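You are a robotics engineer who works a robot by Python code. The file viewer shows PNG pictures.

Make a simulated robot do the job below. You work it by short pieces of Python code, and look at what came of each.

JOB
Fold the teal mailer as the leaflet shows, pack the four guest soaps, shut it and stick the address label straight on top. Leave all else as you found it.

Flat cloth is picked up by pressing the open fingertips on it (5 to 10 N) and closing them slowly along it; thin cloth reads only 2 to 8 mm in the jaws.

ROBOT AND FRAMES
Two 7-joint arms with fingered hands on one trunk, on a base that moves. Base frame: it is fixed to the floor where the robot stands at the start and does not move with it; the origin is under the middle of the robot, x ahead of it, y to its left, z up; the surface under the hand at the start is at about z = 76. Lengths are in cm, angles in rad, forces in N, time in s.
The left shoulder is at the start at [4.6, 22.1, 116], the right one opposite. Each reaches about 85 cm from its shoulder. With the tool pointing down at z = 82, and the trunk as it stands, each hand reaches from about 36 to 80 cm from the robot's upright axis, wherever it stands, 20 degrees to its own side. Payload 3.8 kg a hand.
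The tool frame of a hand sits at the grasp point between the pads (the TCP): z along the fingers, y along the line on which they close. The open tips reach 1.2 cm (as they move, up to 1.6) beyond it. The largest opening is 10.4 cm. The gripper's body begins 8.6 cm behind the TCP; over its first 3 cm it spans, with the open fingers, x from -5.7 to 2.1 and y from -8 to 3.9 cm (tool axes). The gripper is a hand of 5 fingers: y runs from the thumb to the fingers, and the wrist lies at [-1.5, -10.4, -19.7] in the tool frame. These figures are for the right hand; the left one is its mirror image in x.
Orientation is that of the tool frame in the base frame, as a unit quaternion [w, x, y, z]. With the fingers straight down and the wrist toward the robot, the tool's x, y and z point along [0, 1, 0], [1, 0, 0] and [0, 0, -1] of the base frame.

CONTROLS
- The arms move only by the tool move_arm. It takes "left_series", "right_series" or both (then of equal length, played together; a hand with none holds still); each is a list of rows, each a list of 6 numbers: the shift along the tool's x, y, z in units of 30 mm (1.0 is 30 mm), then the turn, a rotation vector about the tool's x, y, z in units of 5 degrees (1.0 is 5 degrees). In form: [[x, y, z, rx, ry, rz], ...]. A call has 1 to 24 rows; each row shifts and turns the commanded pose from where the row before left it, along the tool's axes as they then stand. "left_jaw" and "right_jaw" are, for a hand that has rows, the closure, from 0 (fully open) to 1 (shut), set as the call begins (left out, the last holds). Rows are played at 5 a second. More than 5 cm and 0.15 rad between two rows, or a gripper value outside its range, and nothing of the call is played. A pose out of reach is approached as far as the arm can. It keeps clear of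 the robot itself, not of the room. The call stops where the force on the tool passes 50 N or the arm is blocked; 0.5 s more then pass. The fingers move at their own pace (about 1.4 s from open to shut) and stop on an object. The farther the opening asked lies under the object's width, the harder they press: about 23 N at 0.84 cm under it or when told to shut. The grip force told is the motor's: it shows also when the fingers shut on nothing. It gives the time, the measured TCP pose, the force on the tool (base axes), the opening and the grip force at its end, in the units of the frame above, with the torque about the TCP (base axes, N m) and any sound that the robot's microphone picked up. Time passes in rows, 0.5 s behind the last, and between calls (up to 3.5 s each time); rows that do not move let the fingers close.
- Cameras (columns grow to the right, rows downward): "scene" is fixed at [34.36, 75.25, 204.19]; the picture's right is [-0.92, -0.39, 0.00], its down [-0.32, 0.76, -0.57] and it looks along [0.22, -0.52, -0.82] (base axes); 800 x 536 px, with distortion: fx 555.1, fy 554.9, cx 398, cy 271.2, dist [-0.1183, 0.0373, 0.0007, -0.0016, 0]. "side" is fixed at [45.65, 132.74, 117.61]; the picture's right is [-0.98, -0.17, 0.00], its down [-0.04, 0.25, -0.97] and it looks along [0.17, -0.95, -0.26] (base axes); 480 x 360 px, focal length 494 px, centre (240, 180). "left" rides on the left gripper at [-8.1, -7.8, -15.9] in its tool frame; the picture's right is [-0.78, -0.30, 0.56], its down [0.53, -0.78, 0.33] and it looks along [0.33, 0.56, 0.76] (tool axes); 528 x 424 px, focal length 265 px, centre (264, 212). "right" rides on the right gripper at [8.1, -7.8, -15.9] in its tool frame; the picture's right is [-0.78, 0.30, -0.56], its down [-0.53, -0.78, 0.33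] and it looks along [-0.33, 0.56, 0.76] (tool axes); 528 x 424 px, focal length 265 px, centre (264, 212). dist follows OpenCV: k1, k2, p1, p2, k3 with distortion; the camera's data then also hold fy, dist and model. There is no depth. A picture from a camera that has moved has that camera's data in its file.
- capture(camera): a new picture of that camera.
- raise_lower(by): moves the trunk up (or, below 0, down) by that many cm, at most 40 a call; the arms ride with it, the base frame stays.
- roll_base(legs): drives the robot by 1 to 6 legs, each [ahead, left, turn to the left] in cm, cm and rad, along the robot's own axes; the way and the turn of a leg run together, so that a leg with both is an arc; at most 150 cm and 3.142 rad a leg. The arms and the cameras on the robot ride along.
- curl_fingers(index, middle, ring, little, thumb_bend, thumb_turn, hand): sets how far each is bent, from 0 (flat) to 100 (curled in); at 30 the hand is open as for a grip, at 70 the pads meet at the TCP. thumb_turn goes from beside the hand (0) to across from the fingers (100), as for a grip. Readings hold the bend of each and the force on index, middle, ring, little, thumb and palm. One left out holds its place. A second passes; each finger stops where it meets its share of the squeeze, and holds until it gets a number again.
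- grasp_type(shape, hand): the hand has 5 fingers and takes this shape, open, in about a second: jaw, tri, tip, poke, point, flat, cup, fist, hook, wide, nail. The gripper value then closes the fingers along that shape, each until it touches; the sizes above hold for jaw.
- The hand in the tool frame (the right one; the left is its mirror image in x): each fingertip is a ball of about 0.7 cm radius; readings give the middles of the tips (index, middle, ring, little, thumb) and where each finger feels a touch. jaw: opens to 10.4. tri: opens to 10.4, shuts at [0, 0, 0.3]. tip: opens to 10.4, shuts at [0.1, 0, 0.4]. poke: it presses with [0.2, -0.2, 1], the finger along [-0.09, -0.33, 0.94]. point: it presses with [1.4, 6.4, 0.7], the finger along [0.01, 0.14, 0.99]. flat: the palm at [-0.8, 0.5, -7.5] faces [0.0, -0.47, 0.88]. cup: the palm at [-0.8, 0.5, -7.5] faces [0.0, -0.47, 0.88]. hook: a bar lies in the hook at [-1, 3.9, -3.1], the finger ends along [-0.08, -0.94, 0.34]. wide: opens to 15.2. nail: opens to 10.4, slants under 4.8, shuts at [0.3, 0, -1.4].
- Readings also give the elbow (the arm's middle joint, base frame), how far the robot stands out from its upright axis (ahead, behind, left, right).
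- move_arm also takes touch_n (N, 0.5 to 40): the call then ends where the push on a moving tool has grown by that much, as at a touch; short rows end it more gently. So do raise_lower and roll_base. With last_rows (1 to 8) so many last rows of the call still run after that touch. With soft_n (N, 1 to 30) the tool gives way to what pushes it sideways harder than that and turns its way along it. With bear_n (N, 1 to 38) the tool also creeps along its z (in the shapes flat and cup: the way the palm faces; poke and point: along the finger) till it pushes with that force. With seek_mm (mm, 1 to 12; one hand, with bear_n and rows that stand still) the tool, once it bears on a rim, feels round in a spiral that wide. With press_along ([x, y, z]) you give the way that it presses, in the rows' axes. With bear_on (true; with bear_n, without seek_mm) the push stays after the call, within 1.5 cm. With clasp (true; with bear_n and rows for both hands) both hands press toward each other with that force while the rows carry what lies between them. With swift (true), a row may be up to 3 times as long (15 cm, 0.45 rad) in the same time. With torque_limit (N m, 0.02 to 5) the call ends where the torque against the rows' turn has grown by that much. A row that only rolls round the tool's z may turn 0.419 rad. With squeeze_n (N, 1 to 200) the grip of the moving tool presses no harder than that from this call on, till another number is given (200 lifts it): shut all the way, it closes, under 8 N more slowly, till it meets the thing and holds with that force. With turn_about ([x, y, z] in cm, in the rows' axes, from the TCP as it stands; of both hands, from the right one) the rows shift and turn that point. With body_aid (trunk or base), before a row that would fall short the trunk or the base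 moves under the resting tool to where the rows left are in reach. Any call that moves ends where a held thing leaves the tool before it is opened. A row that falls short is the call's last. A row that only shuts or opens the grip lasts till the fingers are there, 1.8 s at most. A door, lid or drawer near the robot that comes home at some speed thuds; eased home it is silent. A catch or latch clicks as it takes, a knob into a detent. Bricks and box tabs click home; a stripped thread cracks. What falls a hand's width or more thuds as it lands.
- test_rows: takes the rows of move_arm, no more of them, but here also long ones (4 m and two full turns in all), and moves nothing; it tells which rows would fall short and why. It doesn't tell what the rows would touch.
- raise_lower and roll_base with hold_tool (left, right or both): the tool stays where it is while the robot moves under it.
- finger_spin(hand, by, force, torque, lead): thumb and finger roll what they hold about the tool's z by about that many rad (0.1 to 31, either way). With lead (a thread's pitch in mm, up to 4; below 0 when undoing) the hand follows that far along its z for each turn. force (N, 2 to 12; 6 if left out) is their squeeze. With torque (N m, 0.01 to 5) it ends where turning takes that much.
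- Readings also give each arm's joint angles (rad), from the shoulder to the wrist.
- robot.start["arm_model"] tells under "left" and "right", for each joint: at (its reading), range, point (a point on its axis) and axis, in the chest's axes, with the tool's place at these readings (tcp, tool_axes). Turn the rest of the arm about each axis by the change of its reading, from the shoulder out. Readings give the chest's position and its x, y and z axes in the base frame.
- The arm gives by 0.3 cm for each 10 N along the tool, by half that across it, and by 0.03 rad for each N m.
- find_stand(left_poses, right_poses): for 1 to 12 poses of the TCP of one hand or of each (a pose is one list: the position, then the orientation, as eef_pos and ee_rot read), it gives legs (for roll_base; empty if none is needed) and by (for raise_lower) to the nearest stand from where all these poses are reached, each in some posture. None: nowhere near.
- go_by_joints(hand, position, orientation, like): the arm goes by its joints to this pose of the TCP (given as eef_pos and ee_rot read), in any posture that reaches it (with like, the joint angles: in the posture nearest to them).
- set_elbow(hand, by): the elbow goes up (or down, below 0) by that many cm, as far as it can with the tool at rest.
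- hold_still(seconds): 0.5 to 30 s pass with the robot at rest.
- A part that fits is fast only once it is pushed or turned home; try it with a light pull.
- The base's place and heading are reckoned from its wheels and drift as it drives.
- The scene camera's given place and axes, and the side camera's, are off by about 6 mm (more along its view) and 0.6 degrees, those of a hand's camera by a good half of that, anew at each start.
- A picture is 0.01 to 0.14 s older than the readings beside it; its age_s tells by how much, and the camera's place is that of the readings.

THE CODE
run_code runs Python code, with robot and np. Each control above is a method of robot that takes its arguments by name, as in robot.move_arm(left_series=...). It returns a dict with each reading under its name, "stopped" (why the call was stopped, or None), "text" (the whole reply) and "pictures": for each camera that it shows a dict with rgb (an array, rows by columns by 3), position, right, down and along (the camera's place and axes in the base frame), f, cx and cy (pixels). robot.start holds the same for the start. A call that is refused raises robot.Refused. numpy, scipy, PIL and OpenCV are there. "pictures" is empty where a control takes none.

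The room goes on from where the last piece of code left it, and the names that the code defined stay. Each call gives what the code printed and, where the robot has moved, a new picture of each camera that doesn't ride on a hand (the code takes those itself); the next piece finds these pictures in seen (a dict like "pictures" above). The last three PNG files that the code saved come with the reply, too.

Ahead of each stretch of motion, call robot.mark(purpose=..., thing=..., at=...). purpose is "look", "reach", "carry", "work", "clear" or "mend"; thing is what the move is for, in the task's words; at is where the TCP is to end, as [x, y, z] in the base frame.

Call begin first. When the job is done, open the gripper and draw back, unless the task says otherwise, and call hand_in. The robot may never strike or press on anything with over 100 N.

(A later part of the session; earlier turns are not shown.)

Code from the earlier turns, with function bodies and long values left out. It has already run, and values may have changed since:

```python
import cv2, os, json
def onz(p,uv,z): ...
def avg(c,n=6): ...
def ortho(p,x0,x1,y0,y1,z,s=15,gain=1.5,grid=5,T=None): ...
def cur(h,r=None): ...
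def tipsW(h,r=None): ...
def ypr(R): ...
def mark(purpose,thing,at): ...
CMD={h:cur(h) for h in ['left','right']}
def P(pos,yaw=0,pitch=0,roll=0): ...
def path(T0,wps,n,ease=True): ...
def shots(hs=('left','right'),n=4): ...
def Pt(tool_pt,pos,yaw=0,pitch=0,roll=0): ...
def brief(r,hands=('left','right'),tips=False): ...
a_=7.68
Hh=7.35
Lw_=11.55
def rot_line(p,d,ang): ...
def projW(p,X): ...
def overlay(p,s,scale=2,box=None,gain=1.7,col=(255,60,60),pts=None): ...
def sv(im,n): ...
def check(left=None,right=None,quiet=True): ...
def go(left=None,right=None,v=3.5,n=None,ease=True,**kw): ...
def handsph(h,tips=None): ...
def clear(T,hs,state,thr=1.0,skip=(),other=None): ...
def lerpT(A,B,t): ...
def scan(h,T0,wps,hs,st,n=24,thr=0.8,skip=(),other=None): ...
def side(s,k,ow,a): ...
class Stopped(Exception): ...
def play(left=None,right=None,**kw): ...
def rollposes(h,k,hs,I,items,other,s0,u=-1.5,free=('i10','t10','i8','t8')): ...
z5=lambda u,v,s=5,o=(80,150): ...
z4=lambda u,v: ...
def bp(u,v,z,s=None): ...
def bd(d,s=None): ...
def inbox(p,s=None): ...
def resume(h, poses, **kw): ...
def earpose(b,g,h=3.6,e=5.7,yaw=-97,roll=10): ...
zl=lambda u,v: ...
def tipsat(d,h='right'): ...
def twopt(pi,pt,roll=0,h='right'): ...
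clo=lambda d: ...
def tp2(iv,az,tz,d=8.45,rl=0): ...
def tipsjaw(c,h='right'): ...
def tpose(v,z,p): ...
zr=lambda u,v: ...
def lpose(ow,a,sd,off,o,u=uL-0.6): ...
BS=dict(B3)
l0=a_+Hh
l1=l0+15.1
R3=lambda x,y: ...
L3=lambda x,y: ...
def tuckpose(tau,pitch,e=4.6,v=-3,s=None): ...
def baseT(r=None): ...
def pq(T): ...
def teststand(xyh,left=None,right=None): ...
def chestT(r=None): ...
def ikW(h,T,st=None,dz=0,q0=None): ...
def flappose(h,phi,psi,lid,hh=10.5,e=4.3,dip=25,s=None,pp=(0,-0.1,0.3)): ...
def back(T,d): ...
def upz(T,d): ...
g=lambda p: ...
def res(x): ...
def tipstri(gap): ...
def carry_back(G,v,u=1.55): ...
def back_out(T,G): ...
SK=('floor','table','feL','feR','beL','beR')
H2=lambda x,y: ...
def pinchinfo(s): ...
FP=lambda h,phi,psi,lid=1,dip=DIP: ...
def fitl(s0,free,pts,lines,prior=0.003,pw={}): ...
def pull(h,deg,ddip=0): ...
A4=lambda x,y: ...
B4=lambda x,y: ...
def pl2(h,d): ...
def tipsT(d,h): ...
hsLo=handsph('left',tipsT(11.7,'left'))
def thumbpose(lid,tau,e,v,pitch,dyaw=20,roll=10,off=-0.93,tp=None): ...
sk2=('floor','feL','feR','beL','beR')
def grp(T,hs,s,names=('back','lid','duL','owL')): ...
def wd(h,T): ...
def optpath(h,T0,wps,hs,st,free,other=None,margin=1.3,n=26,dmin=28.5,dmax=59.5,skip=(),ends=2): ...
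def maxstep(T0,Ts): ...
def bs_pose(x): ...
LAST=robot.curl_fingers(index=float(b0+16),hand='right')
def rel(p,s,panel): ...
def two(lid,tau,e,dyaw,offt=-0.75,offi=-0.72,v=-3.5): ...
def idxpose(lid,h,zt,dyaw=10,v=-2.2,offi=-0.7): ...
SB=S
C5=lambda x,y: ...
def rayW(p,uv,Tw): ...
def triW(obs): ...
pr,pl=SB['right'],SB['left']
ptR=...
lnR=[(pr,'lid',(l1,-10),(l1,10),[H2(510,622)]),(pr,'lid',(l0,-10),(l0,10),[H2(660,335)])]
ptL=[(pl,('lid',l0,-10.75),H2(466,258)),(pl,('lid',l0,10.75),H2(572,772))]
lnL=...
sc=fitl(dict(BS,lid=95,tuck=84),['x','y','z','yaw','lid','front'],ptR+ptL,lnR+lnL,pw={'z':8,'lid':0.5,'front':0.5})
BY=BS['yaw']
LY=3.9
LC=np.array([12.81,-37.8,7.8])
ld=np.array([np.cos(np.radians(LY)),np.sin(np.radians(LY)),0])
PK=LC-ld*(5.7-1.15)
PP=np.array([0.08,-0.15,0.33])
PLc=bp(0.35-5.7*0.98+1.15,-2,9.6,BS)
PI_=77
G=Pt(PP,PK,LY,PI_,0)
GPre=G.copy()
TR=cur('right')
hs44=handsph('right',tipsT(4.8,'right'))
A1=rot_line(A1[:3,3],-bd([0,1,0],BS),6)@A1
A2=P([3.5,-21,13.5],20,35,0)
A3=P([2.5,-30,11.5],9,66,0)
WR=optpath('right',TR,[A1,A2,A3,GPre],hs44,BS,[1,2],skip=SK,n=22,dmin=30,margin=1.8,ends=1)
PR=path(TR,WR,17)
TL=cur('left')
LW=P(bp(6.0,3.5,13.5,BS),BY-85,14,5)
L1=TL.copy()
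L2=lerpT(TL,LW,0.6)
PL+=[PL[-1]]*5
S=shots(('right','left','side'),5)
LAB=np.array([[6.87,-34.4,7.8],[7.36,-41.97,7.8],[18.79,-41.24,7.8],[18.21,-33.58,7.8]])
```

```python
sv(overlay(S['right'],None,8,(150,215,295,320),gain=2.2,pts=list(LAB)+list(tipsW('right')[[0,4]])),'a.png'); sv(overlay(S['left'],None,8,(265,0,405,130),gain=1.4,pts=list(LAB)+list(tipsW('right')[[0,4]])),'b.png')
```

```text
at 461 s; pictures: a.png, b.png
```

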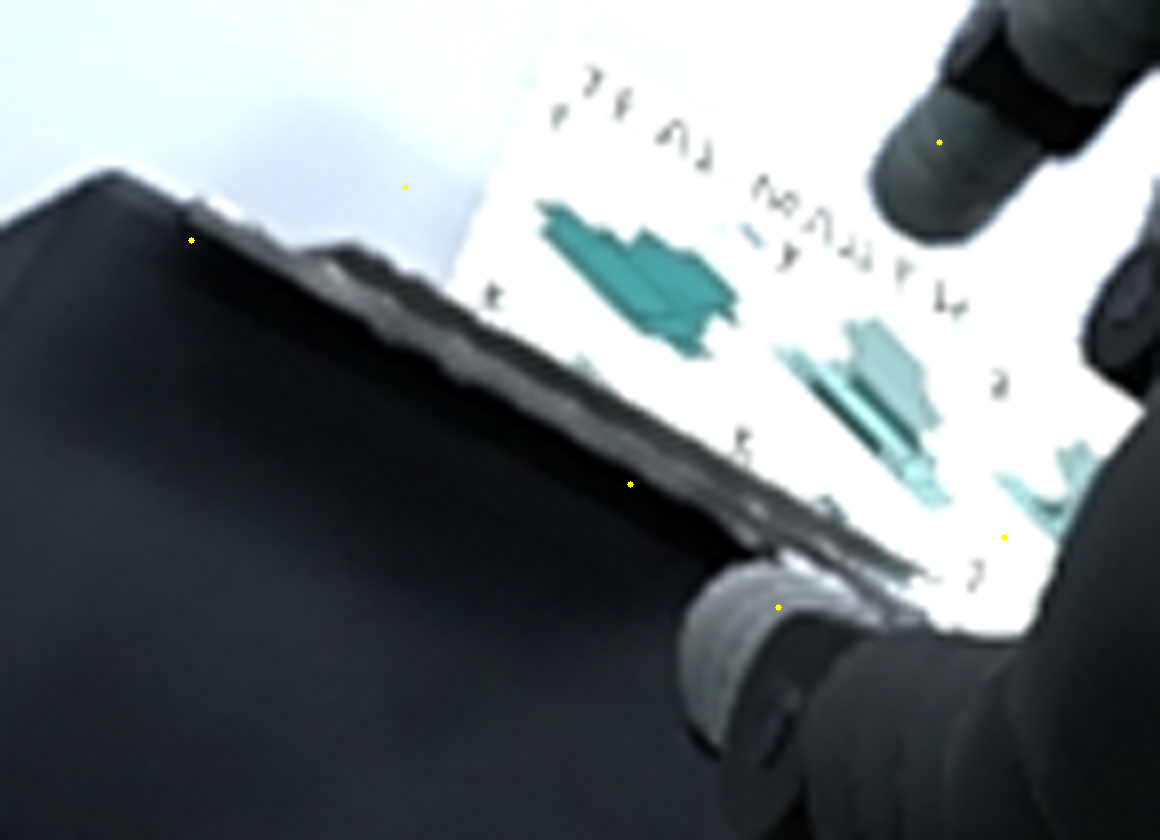

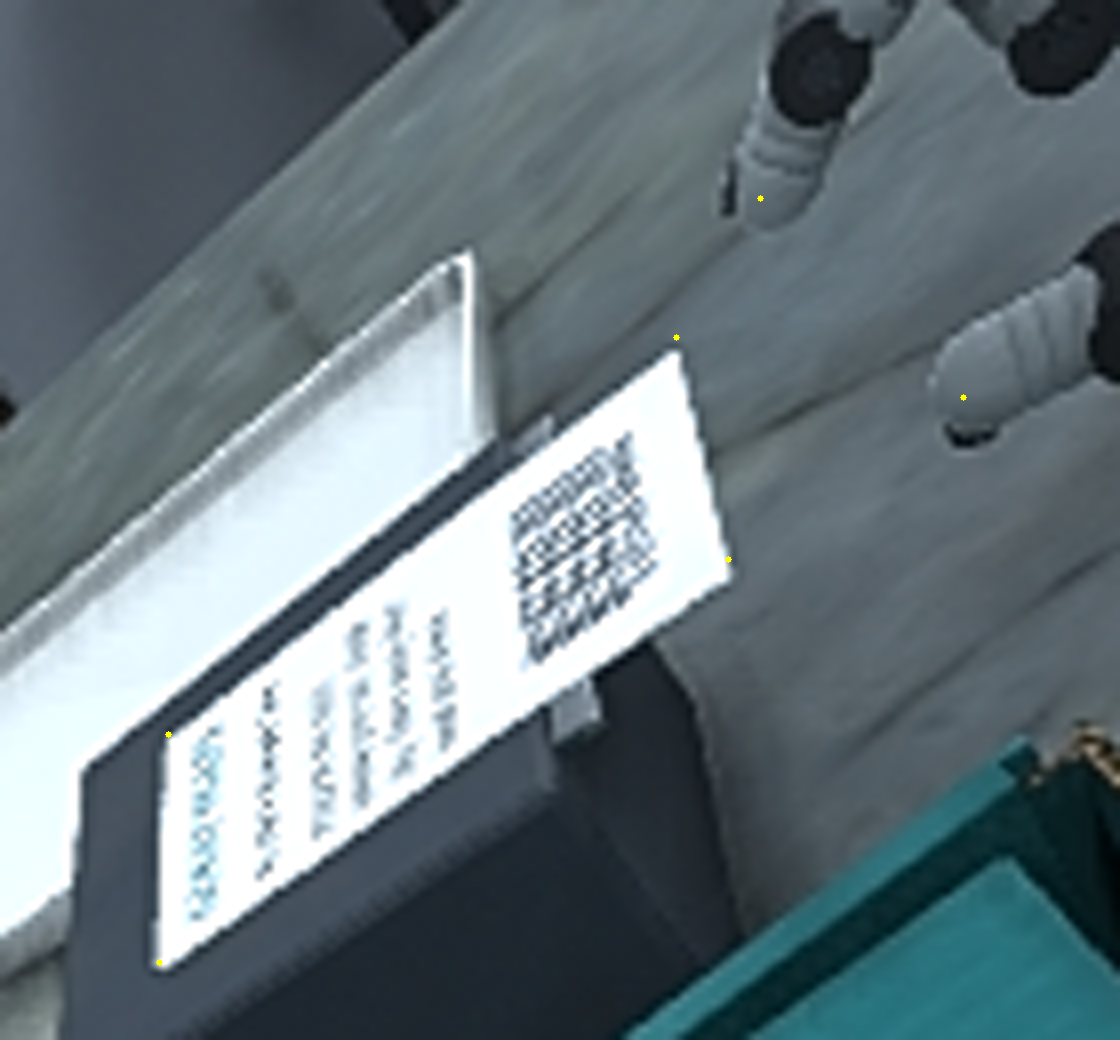

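```python
LC=np.array([12.8,-37.7,7.4]); PK=LC-ld*(5.7-1.3); G=Pt(PP,PK,LY,79,0)
print(G[:3,3].round(2),clear(G,handsph('right'),BS,1.6))
mark('reach','address label',G[:3,3])
r=go(right=[G],n=5)
S=shots(('right','left'),3)
sv(overlay(S['right'],None,6,(150,200,320,340),gain=2.0),'a.png'); sv(overlay(S['left'],None,8,(265,0,405,130),gain=1.4),'b.png'); brief(r,('right',),True)
```

```text
[  8.12 -38.1    7.61] {'disp': 't10 1.2', 'label': 't10 0.8'}
t 462.8 stopped: 
  right W [  8.01 -38.13   7.47] ypr [ 3.7 78.9 -0.1] F [-0.2  0.5  0.3] gap 3.38 tip ff [0.0, 0.0, 0.1, 0.0, 0.0, 0.0] elb [-15. -68.  20.]
t 462.8 stopped: 
  right W [  8.01 -38.13   7.47] ypr [ 3.7 78.9 -0.1] F [-0.2  0.5  0.3] gap 3.38 tip ff [0.0, 0.0, 0.1, 0.0, 0.0, 0.0] elb [-15. -68.  20.]
    tipsW [[8.86, -38.07, 9.74], [3.3, -39.29, 8.01], [2.64, -41.05, 7.85], [1.97, -42.19, 7.91], [7.86, -38.14, 5.0]] 
    tool [[0.0, 2.39, 0.4], [-0.86, -0.39, -4.79], [-2.57, -0.7, -5.52], [-3.67, -0.79, -6.25], [0.0, -2.45, 0.33]]
at 464 s; pictures: scene, side, a.png, b.png
```

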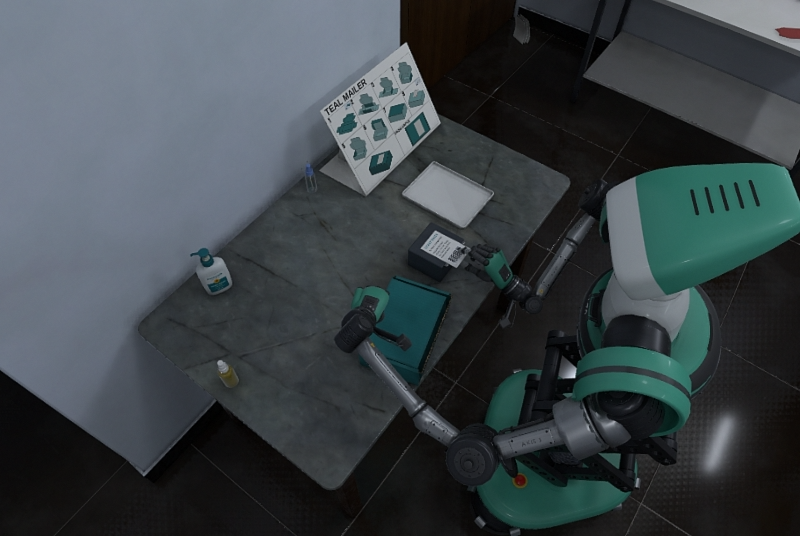

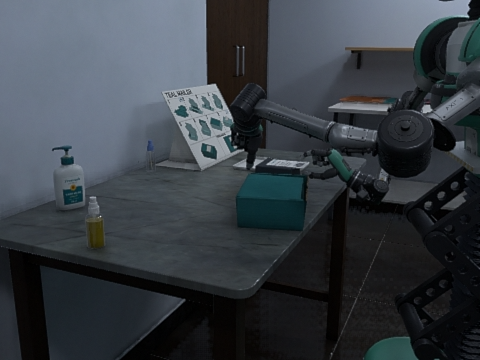

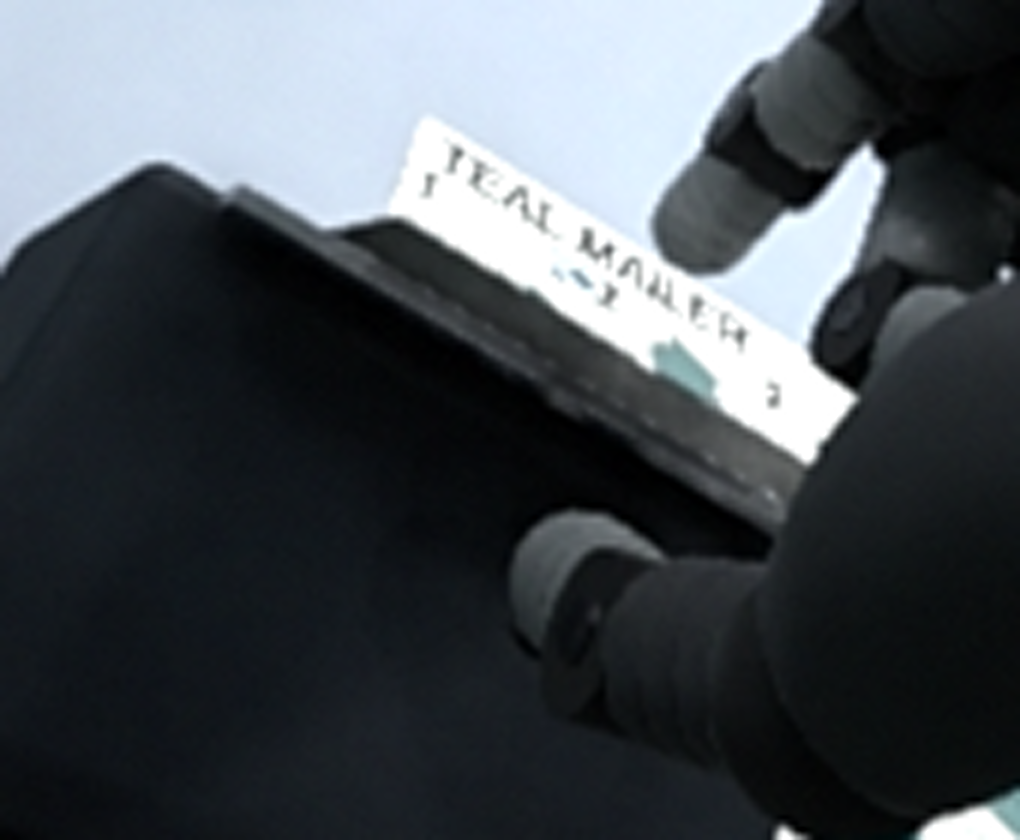

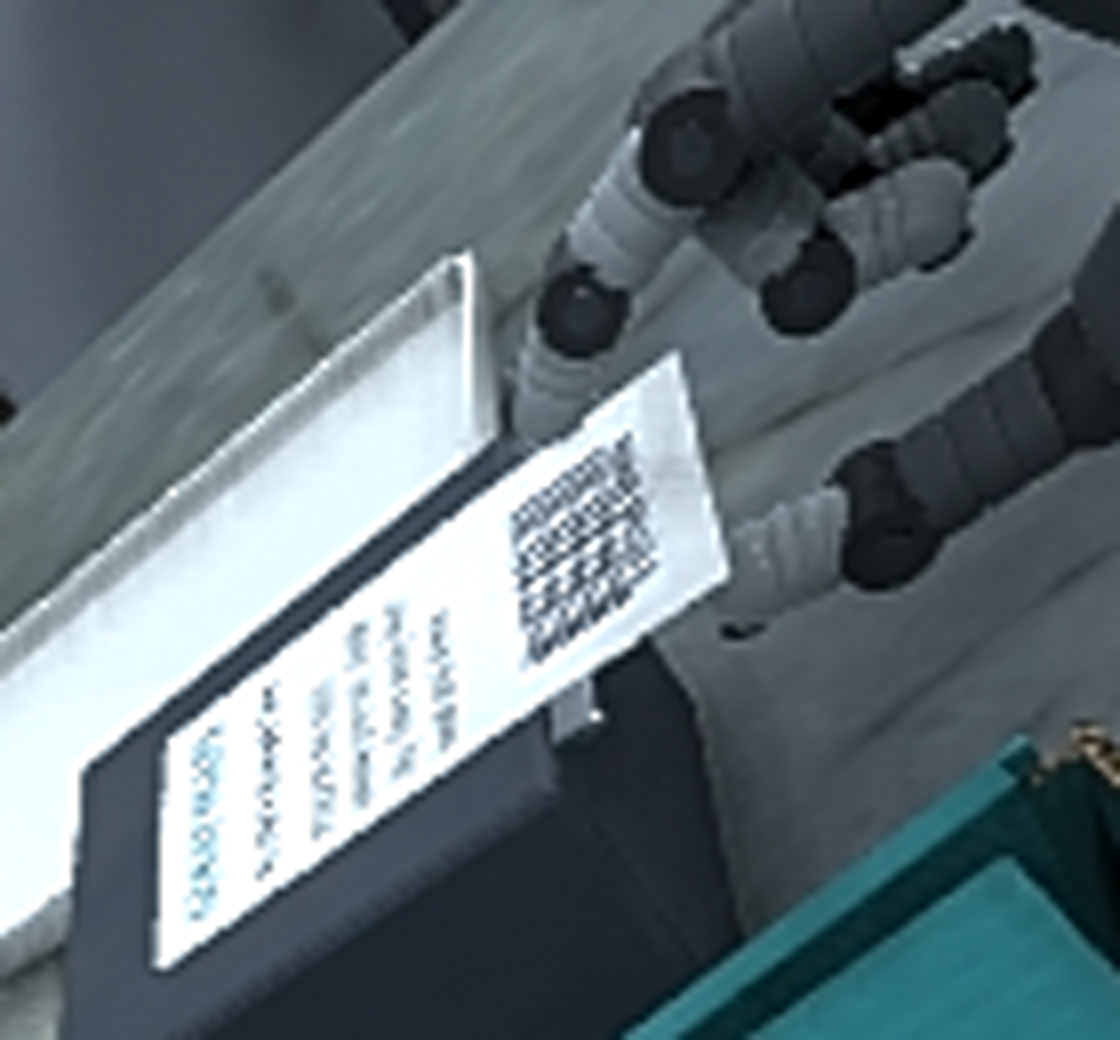

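```python
Gc=upz(CMD['right'],0.12); Gc[:3,3]+=ld*0.08
r=play(right=[Gc]*4,rj=1.0,squeeze_n=14); brief(r,('right',),True)
S=shots(('right','left'),3)
sv(overlay(S['right'],None,6,(150,200,320,340),gain=2.0),'a.png'); sv(overlay(S['left'],None,8,(265,0,405,130),gain=1.4),'b.png')
```

```text
t 467.0 stopped: 
  right W [  8.17 -38.19   7.63] ypr [ 3.5 78.8 -0.1] F [-0.2  0.6 -0.9] gap 0.65 tip ff [0.0, 0.1, 0.0, 0.1, 0.0, 0.0] elb [-15. -68.  20.]
     right_mean force [-0.02, -0.3, -0.19]
t 467.0 stopped: 
  right W [  8.17 -38.19   7.63] ypr [ 3.5 78.8 -0.1] F [-0.2  0.6 -0.9] gap 0.65 tip ff [0.0, 0.1, 0.0, 0.1, 0.0, 0.0] elb [-15. -68.  20.]
    tipsW [[8.85, -38.06, 8.45], [3.46, -39.34, 8.18], [2.79, -41.1, 8.02], [2.13, -42.24, 8.08], [8.2, -38.06, 6.3]] 
    tool [[0.08, 0.94, 0.51], [-0.86, -0.39, -4.79], [-2.57, -0.7, -5.52], [-3.67, -0.79, -6.25], [0.13, -1.3, 0.29]]
     right_mean force [-0.02, -0.3, -0.19]
at 468 s; pictures: scene, side, a.png, b.png
```

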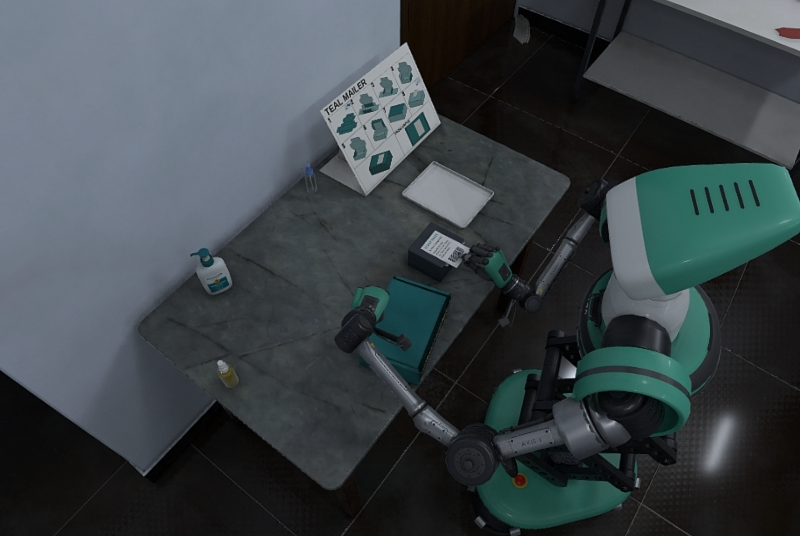

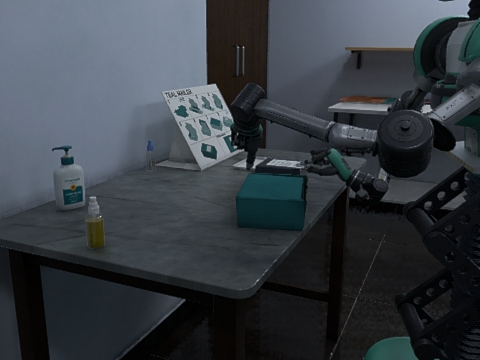

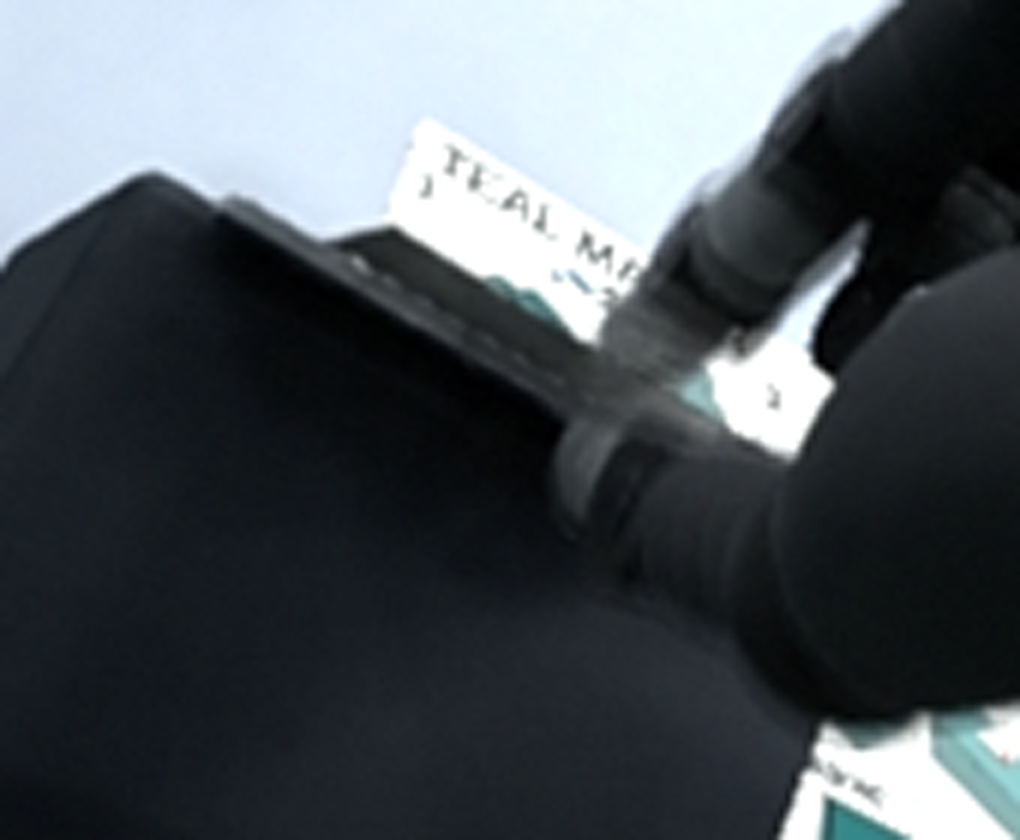

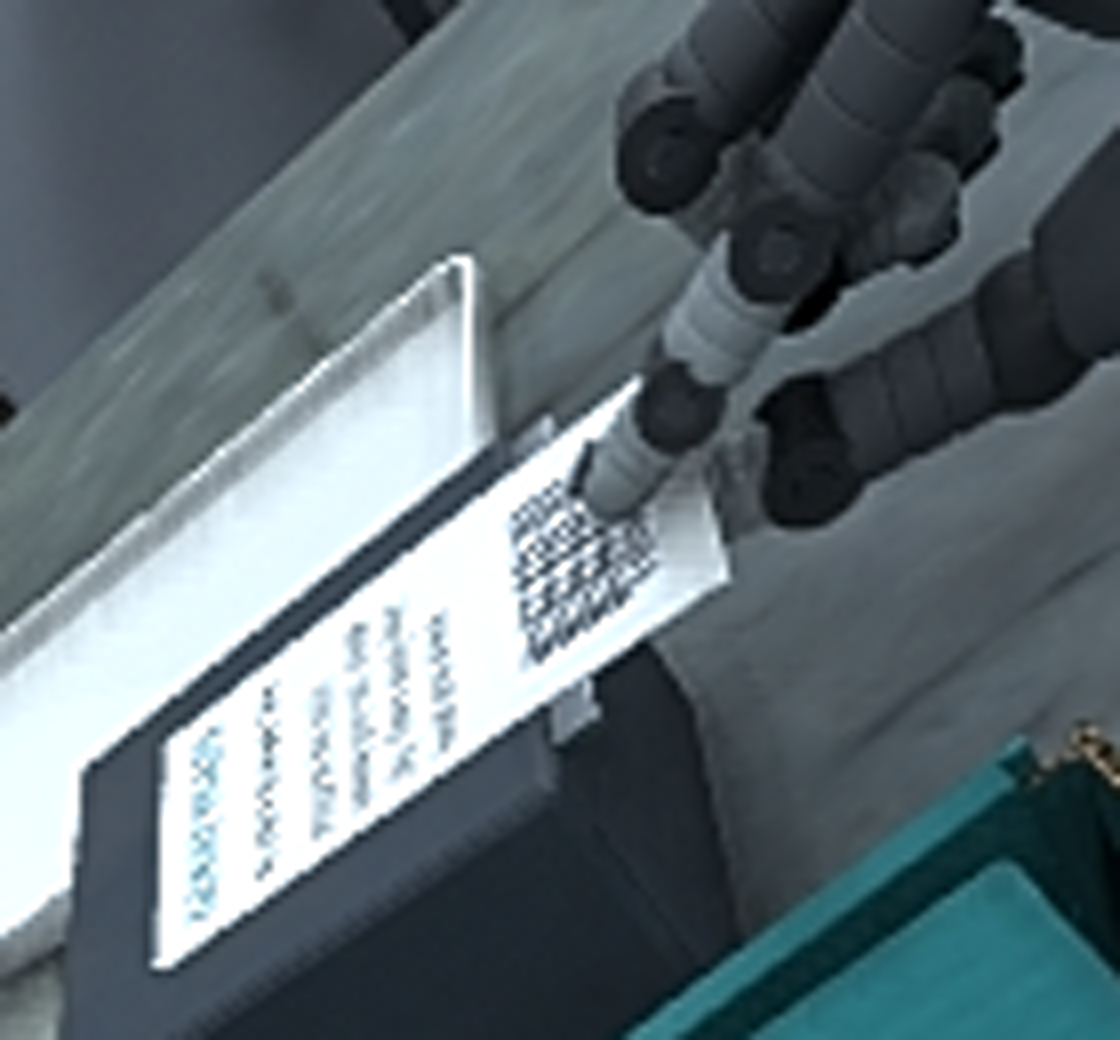

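```python
LAST=robot.hold_still(seconds=0.5)
print(LAST['text'])
```

```text
t: 470.3
left_eef_pos: [64.07, 15.48, 89.71]
left_ee_rot: [0.119, 0.99, 0.053, 0.053]
left_ft_force: [0.5, 0.0, 0.2]
left_mean force: [0.11, 0.04, 0.33]
left_torque: [0.02, 0.03, 0.01]
left_finger_gap: 0.0
left_gripper_force: 12.3
left_shape: tip
left_bend: [70.0, 100.0, 100.0, 100.0, 70.0, 100.0]
left_finger forces: [0.0, 0.0, 0.0, 0.0, 0.1, 0.0]
left_fingertips: [[-0.13, 0.23, 0.37], [0.81, -0.26, -5.92], [2.61, -0.43, -6.52], [3.74, -0.64, -7.02], [0.09, -0.67, 0.37]]
left_joint angles: [1.012, 0.466, -0.749, 1.321, -1.56, 1.264, 2.046]
left_elbow: [31.9, 42.05, 100.91]
right_eef_pos: [52.22, -12.65, 83.65]
right_ee_rot: [0.494, 0.597, 0.487, 0.403]
right_ft_force: [0.4, -2.0, 2.8]
right_mean force: [0.85, -1.74, 2.3]
right_torque: [0.02, -0.06, 0.0]
right_finger_gap: 0.0
right_gripper_force: 13.7
right_shape: tip
right_bend: [70.0, 100.0, 100.0, 100.0, 70.0, 100.0]
right_finger forces: [14.1, 0.0, 0.0, 0.1, 11.5, 0.1]
right_fingertips: [[0.2, 0.29, 0.43], [-0.89, -0.13, -5.83], [-2.53, -0.47, -6.49], [-3.74, -0.57, -7.11], [-0.01, -0.66, 0.21]]
right_touch: [[0.16, -0.04, 0.51], -, -, -, [-0.02, -0.21, 0.1]]
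right_joint angles: [0.4, 0.869, -1.401, 1.812, -1.539, -1.723, 2.096]
right_elbow: [22.12, -35.16, 96.33]
trunk travel left (down, up): [-24.0, 21.6]
robot x, y, heading: [7.82, 6.38, 0.081]
stands out: [62.2, 37.7, 41.4, 49.6]
chest position: [8.35, 6.29, 116.79]
chest axes: [[0.9892, 0.0789, -0.1234], [-0.0795, 0.9968, 0.0002], [0.123, 0.0096, 0.9924]]
at 470 s; pictures: scene, side
```

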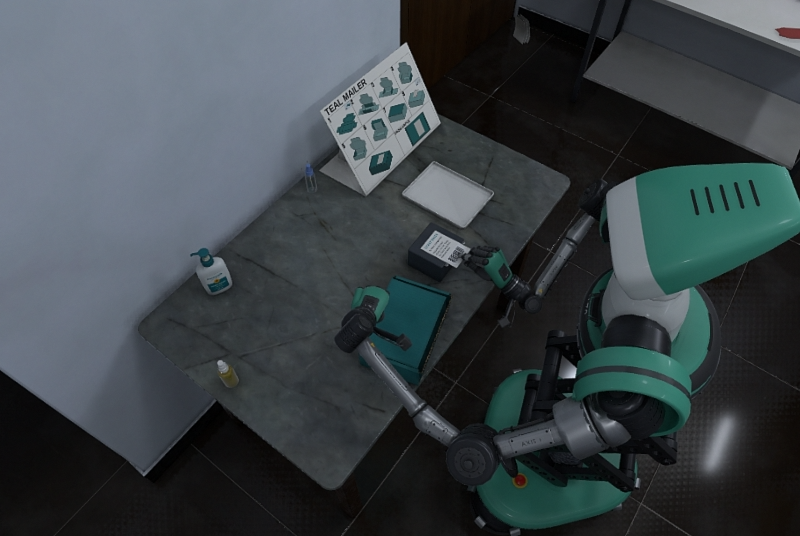

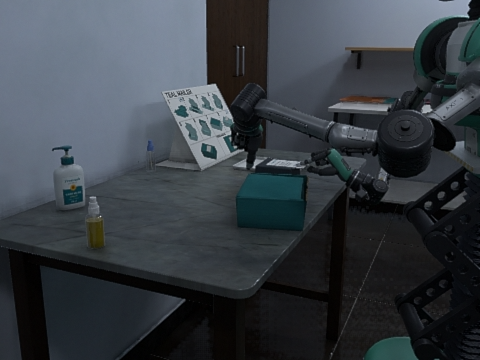

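```python
import inspect
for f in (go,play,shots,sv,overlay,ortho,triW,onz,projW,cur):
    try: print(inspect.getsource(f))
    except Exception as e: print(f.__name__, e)
print(ypr(cur('right')[:3,:3]), cur('right')[:3,3], CMD['right'][:3,3], ypr(CMD['right'][:3,:3]))
ps=shots()
print(type(ps), ps.keys() if hasattr(ps,'keys') else len(ps))
```

```text
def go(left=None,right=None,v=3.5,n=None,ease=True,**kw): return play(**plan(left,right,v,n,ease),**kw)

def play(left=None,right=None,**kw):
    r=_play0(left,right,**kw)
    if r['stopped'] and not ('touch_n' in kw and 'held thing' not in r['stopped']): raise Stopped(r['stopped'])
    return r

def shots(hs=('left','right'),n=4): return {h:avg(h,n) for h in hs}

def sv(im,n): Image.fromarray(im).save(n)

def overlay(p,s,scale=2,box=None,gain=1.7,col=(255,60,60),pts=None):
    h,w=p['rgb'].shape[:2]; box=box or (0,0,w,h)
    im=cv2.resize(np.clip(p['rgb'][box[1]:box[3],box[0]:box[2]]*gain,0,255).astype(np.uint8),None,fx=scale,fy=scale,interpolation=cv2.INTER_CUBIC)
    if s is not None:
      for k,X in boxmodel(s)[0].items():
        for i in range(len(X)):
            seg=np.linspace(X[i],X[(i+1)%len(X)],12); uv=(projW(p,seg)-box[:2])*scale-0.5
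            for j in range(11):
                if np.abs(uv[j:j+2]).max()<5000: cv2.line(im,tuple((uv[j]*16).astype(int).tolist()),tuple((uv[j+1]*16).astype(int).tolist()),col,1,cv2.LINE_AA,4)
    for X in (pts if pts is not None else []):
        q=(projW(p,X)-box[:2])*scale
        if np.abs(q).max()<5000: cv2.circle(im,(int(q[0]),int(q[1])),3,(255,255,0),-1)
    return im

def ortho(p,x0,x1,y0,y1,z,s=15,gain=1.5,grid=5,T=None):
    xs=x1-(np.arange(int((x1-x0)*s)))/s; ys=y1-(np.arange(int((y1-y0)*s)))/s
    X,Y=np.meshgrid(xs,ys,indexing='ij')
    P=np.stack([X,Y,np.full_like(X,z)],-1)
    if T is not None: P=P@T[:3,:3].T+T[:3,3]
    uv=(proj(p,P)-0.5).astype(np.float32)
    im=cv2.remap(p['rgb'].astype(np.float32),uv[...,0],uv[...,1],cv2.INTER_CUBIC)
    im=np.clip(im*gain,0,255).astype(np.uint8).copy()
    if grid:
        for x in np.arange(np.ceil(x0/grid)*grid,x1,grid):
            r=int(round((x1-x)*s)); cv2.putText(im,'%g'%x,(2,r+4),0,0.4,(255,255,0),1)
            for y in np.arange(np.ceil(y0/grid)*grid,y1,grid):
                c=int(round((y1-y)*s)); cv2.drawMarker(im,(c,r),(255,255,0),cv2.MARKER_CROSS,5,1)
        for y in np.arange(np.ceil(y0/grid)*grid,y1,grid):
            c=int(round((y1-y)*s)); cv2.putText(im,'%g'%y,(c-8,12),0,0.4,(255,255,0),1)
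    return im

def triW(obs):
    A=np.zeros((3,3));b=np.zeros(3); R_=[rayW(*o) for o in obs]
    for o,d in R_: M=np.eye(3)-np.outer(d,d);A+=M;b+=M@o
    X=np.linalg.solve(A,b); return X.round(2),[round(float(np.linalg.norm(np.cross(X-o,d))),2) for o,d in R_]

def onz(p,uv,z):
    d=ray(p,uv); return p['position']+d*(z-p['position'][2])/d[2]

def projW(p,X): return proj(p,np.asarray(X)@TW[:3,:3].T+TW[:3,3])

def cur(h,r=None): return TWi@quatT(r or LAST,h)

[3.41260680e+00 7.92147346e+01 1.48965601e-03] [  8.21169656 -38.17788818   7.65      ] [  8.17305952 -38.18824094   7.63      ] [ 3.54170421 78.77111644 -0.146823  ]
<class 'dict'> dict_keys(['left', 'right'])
at 473 s; pictures: none, as the robot has not moved
```

```python
sv(overlay(ps['left'],BS,2),'a.png'); sv(overlay(ps['right'],None,2),'b.png')
sc=avg('scene',8)
sv(overlay(sc,None,6,box=(320,40,450,200),gain=1.3),'c.png')
```

```text
at 476 s; pictures: a.png, b.png, c.png
```

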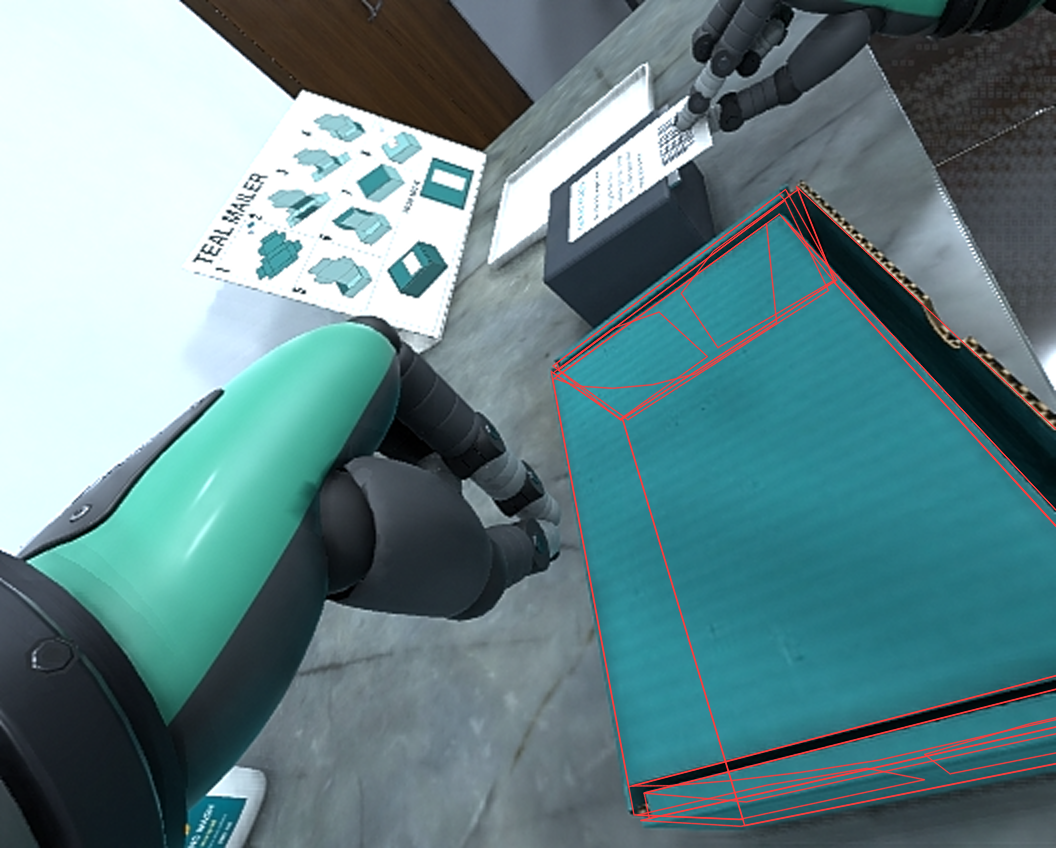

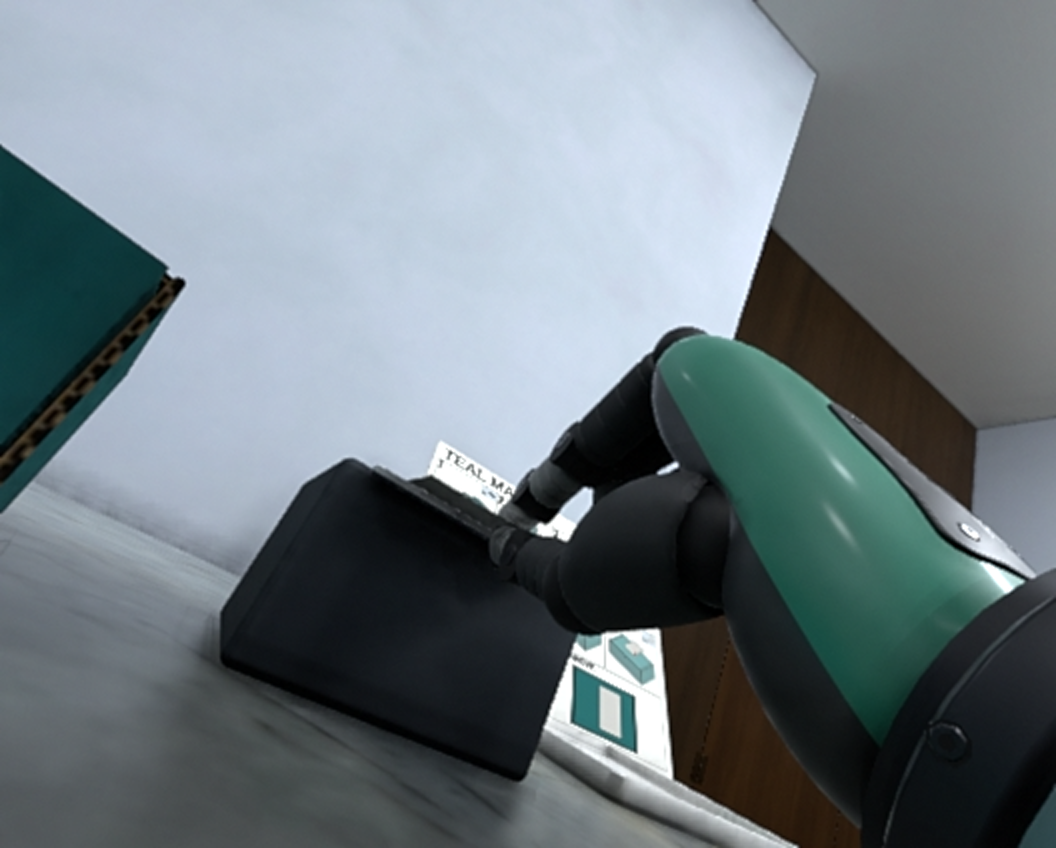

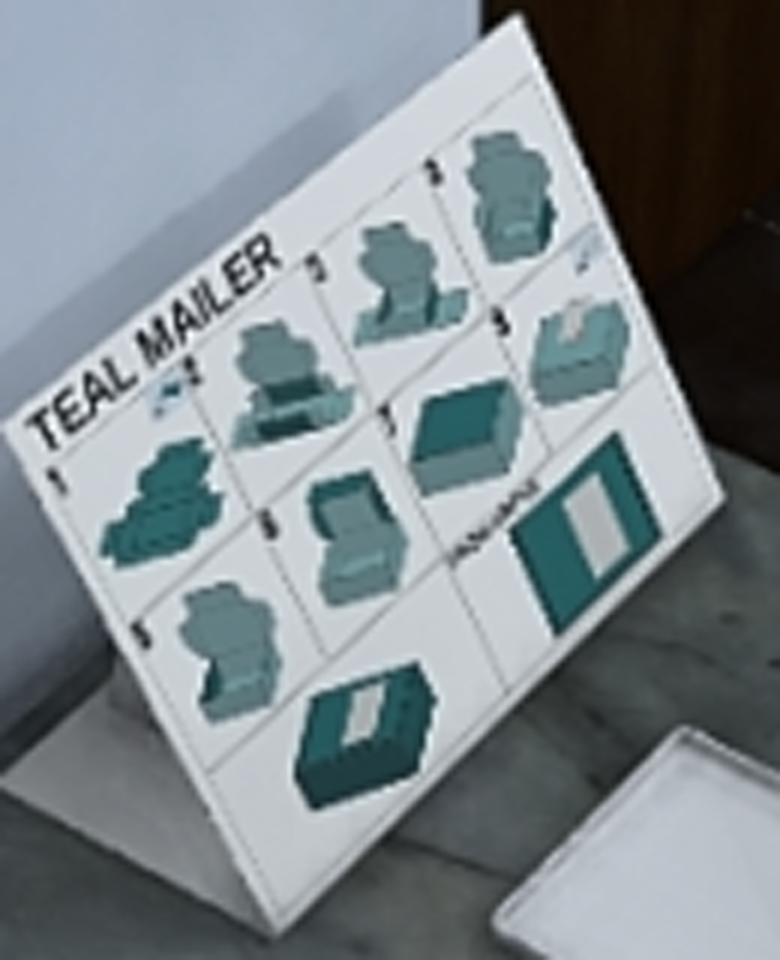

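```python
T0=CMD['right'].copy()
T1=T0.copy(); T1[:3,3]+=np.array([-1.0,0.6,4.5])
print(wd('right',T1))
mark('carry','address label',T1[:3,3])
try:
    r=go(right=[T1],n=9,touch_n=10)
    print(r['stopped']); brief(r,('right',),True)
except Exception as e:
    print('EXC',e); brief(LAST,('right',),True)
ps=shots()
sv(overlay(ps['left'],BS,2),'a.png'); sv(overlay(ps['right'],None,2),'b.png')
```

```text
38.62940819186918
t 478.8 stopped: 
  right W [  7.32 -37.52  12.11] ypr [ 3.6 78.9 -0.1] F [-0.4  0.2  0.3] gap 0.0 tip ff [13.6, 0.0, 0.0, 0.0, 13.2, 0.0] elb [-15. -69.  22.]
     right_touch [[0.14, -0.26, 0.29], None, None, None, [0.17, -0.21, 0.28]]
None
t 478.8 stopped: 
  right W [  7.32 -37.52  12.11] ypr [ 3.6 78.9 -0.1] F [-0.4  0.2  0.3] gap 0.0 tip ff [13.6, 0.0, 0.0, 0.0, 13.2, 0.0] elb [-15. -69.  22.]
    tipsW [[7.76, -37.29, 12.3], [1.64, -38.76, 13.1], [0.96, -40.42, 13.03], [0.48, -41.69, 12.92], [7.4, -37.52, 11.42]] 
    tool [[0.2, 0.27, 0.41], [-0.89, -0.13, -5.83], [-2.5, -0.35, -6.58], [-3.74, -0.57, -7.11], [-0.01, -0.66, 0.21]]
     right_touch [[0.14, -0.26, 0.29], None, None, None, [0.17, -0.21, 0.28]]
at 480 s; pictures: scene, side, a.png, b.png
```

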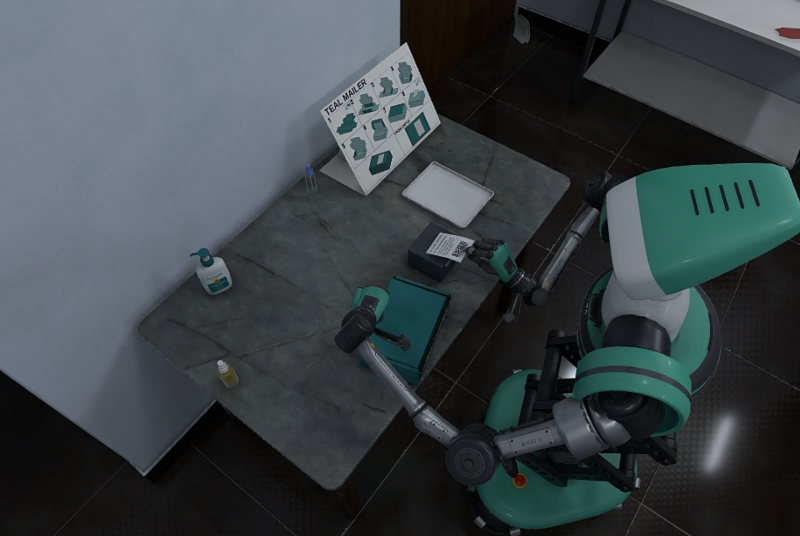

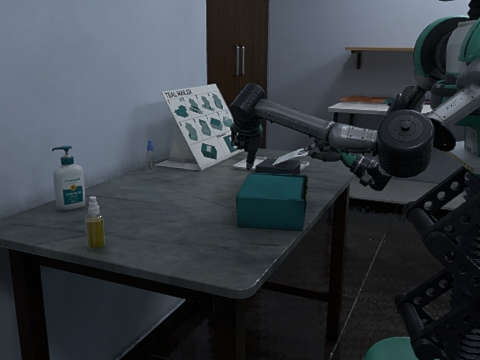

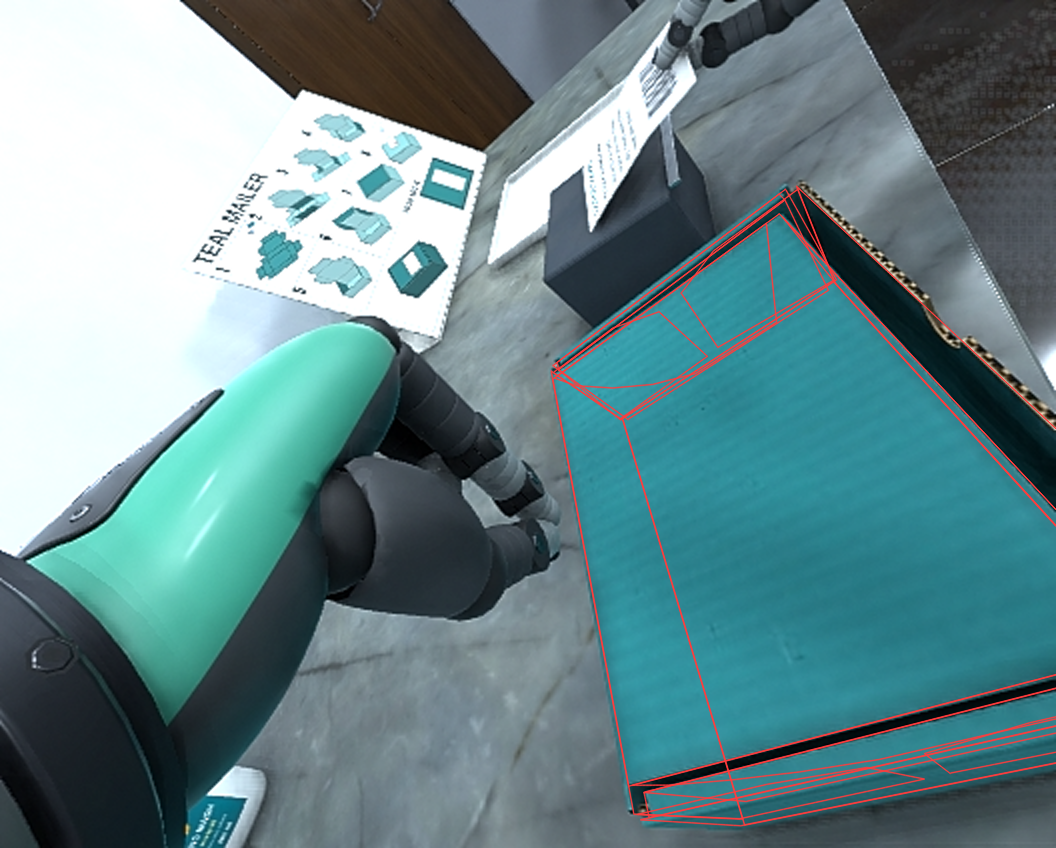

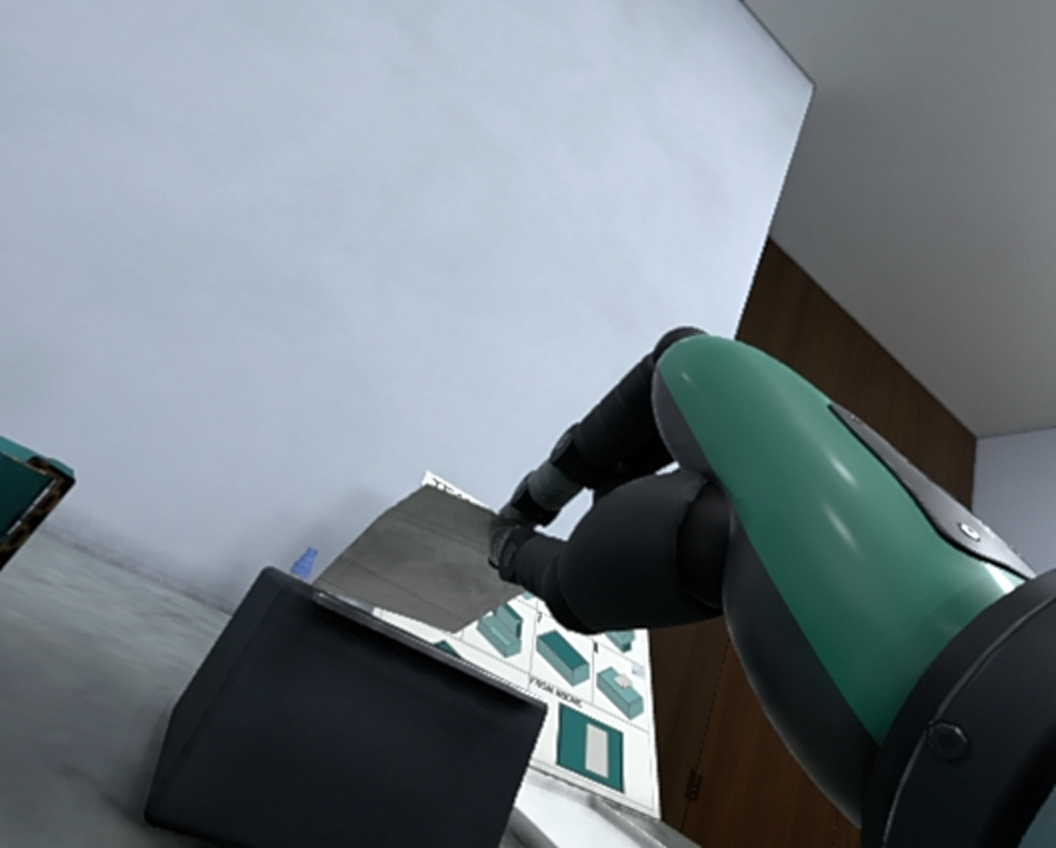

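```python
ps=shots(n=8); sc=avg('scene',10); sd=avg('side',10)
def zoom(p,box,scale,gain=1.2,grid=10):
    im=overlay(p,None,scale,box=box,gain=gain).copy()
    for x in range(int(np.ceil(box[0]/grid))*grid,box[2],grid):
        cv2.putText(im,str(x),(int((x-box[0])*scale)-12,12),0,0.4,(255,255,0),1)
        for y in range(int(np.ceil(box[1]/grid))*grid,box[3],grid):
            cv2.drawMarker(im,(int((x-box[0])*scale),int((y-box[1])*scale)),(255,0,0),cv2.MARKER_CROSS,5,1)
    for y in range(int(np.ceil(box[1]/grid))*grid,box[3],grid):
        cv2.putText(im,str(y),(2,int((y-box[1])*scale)+4),0,0.4,(255,255,0),1)
    return im
sv(zoom(ps['left'],(270,0,380,130),8,1.0),'a.png')
sv(zoom(ps['right'],(140,225,290,330),7,1.8),'b.png')
a=zoom(sc,(415,220,485,275),10,1.1); b=zoom(sd,(260,135,330,180),10,1.1)
sv(np.vstack([a,b]),'c.png')
```

```text
at 486 s; pictures: a.png, b.png, c.png
```

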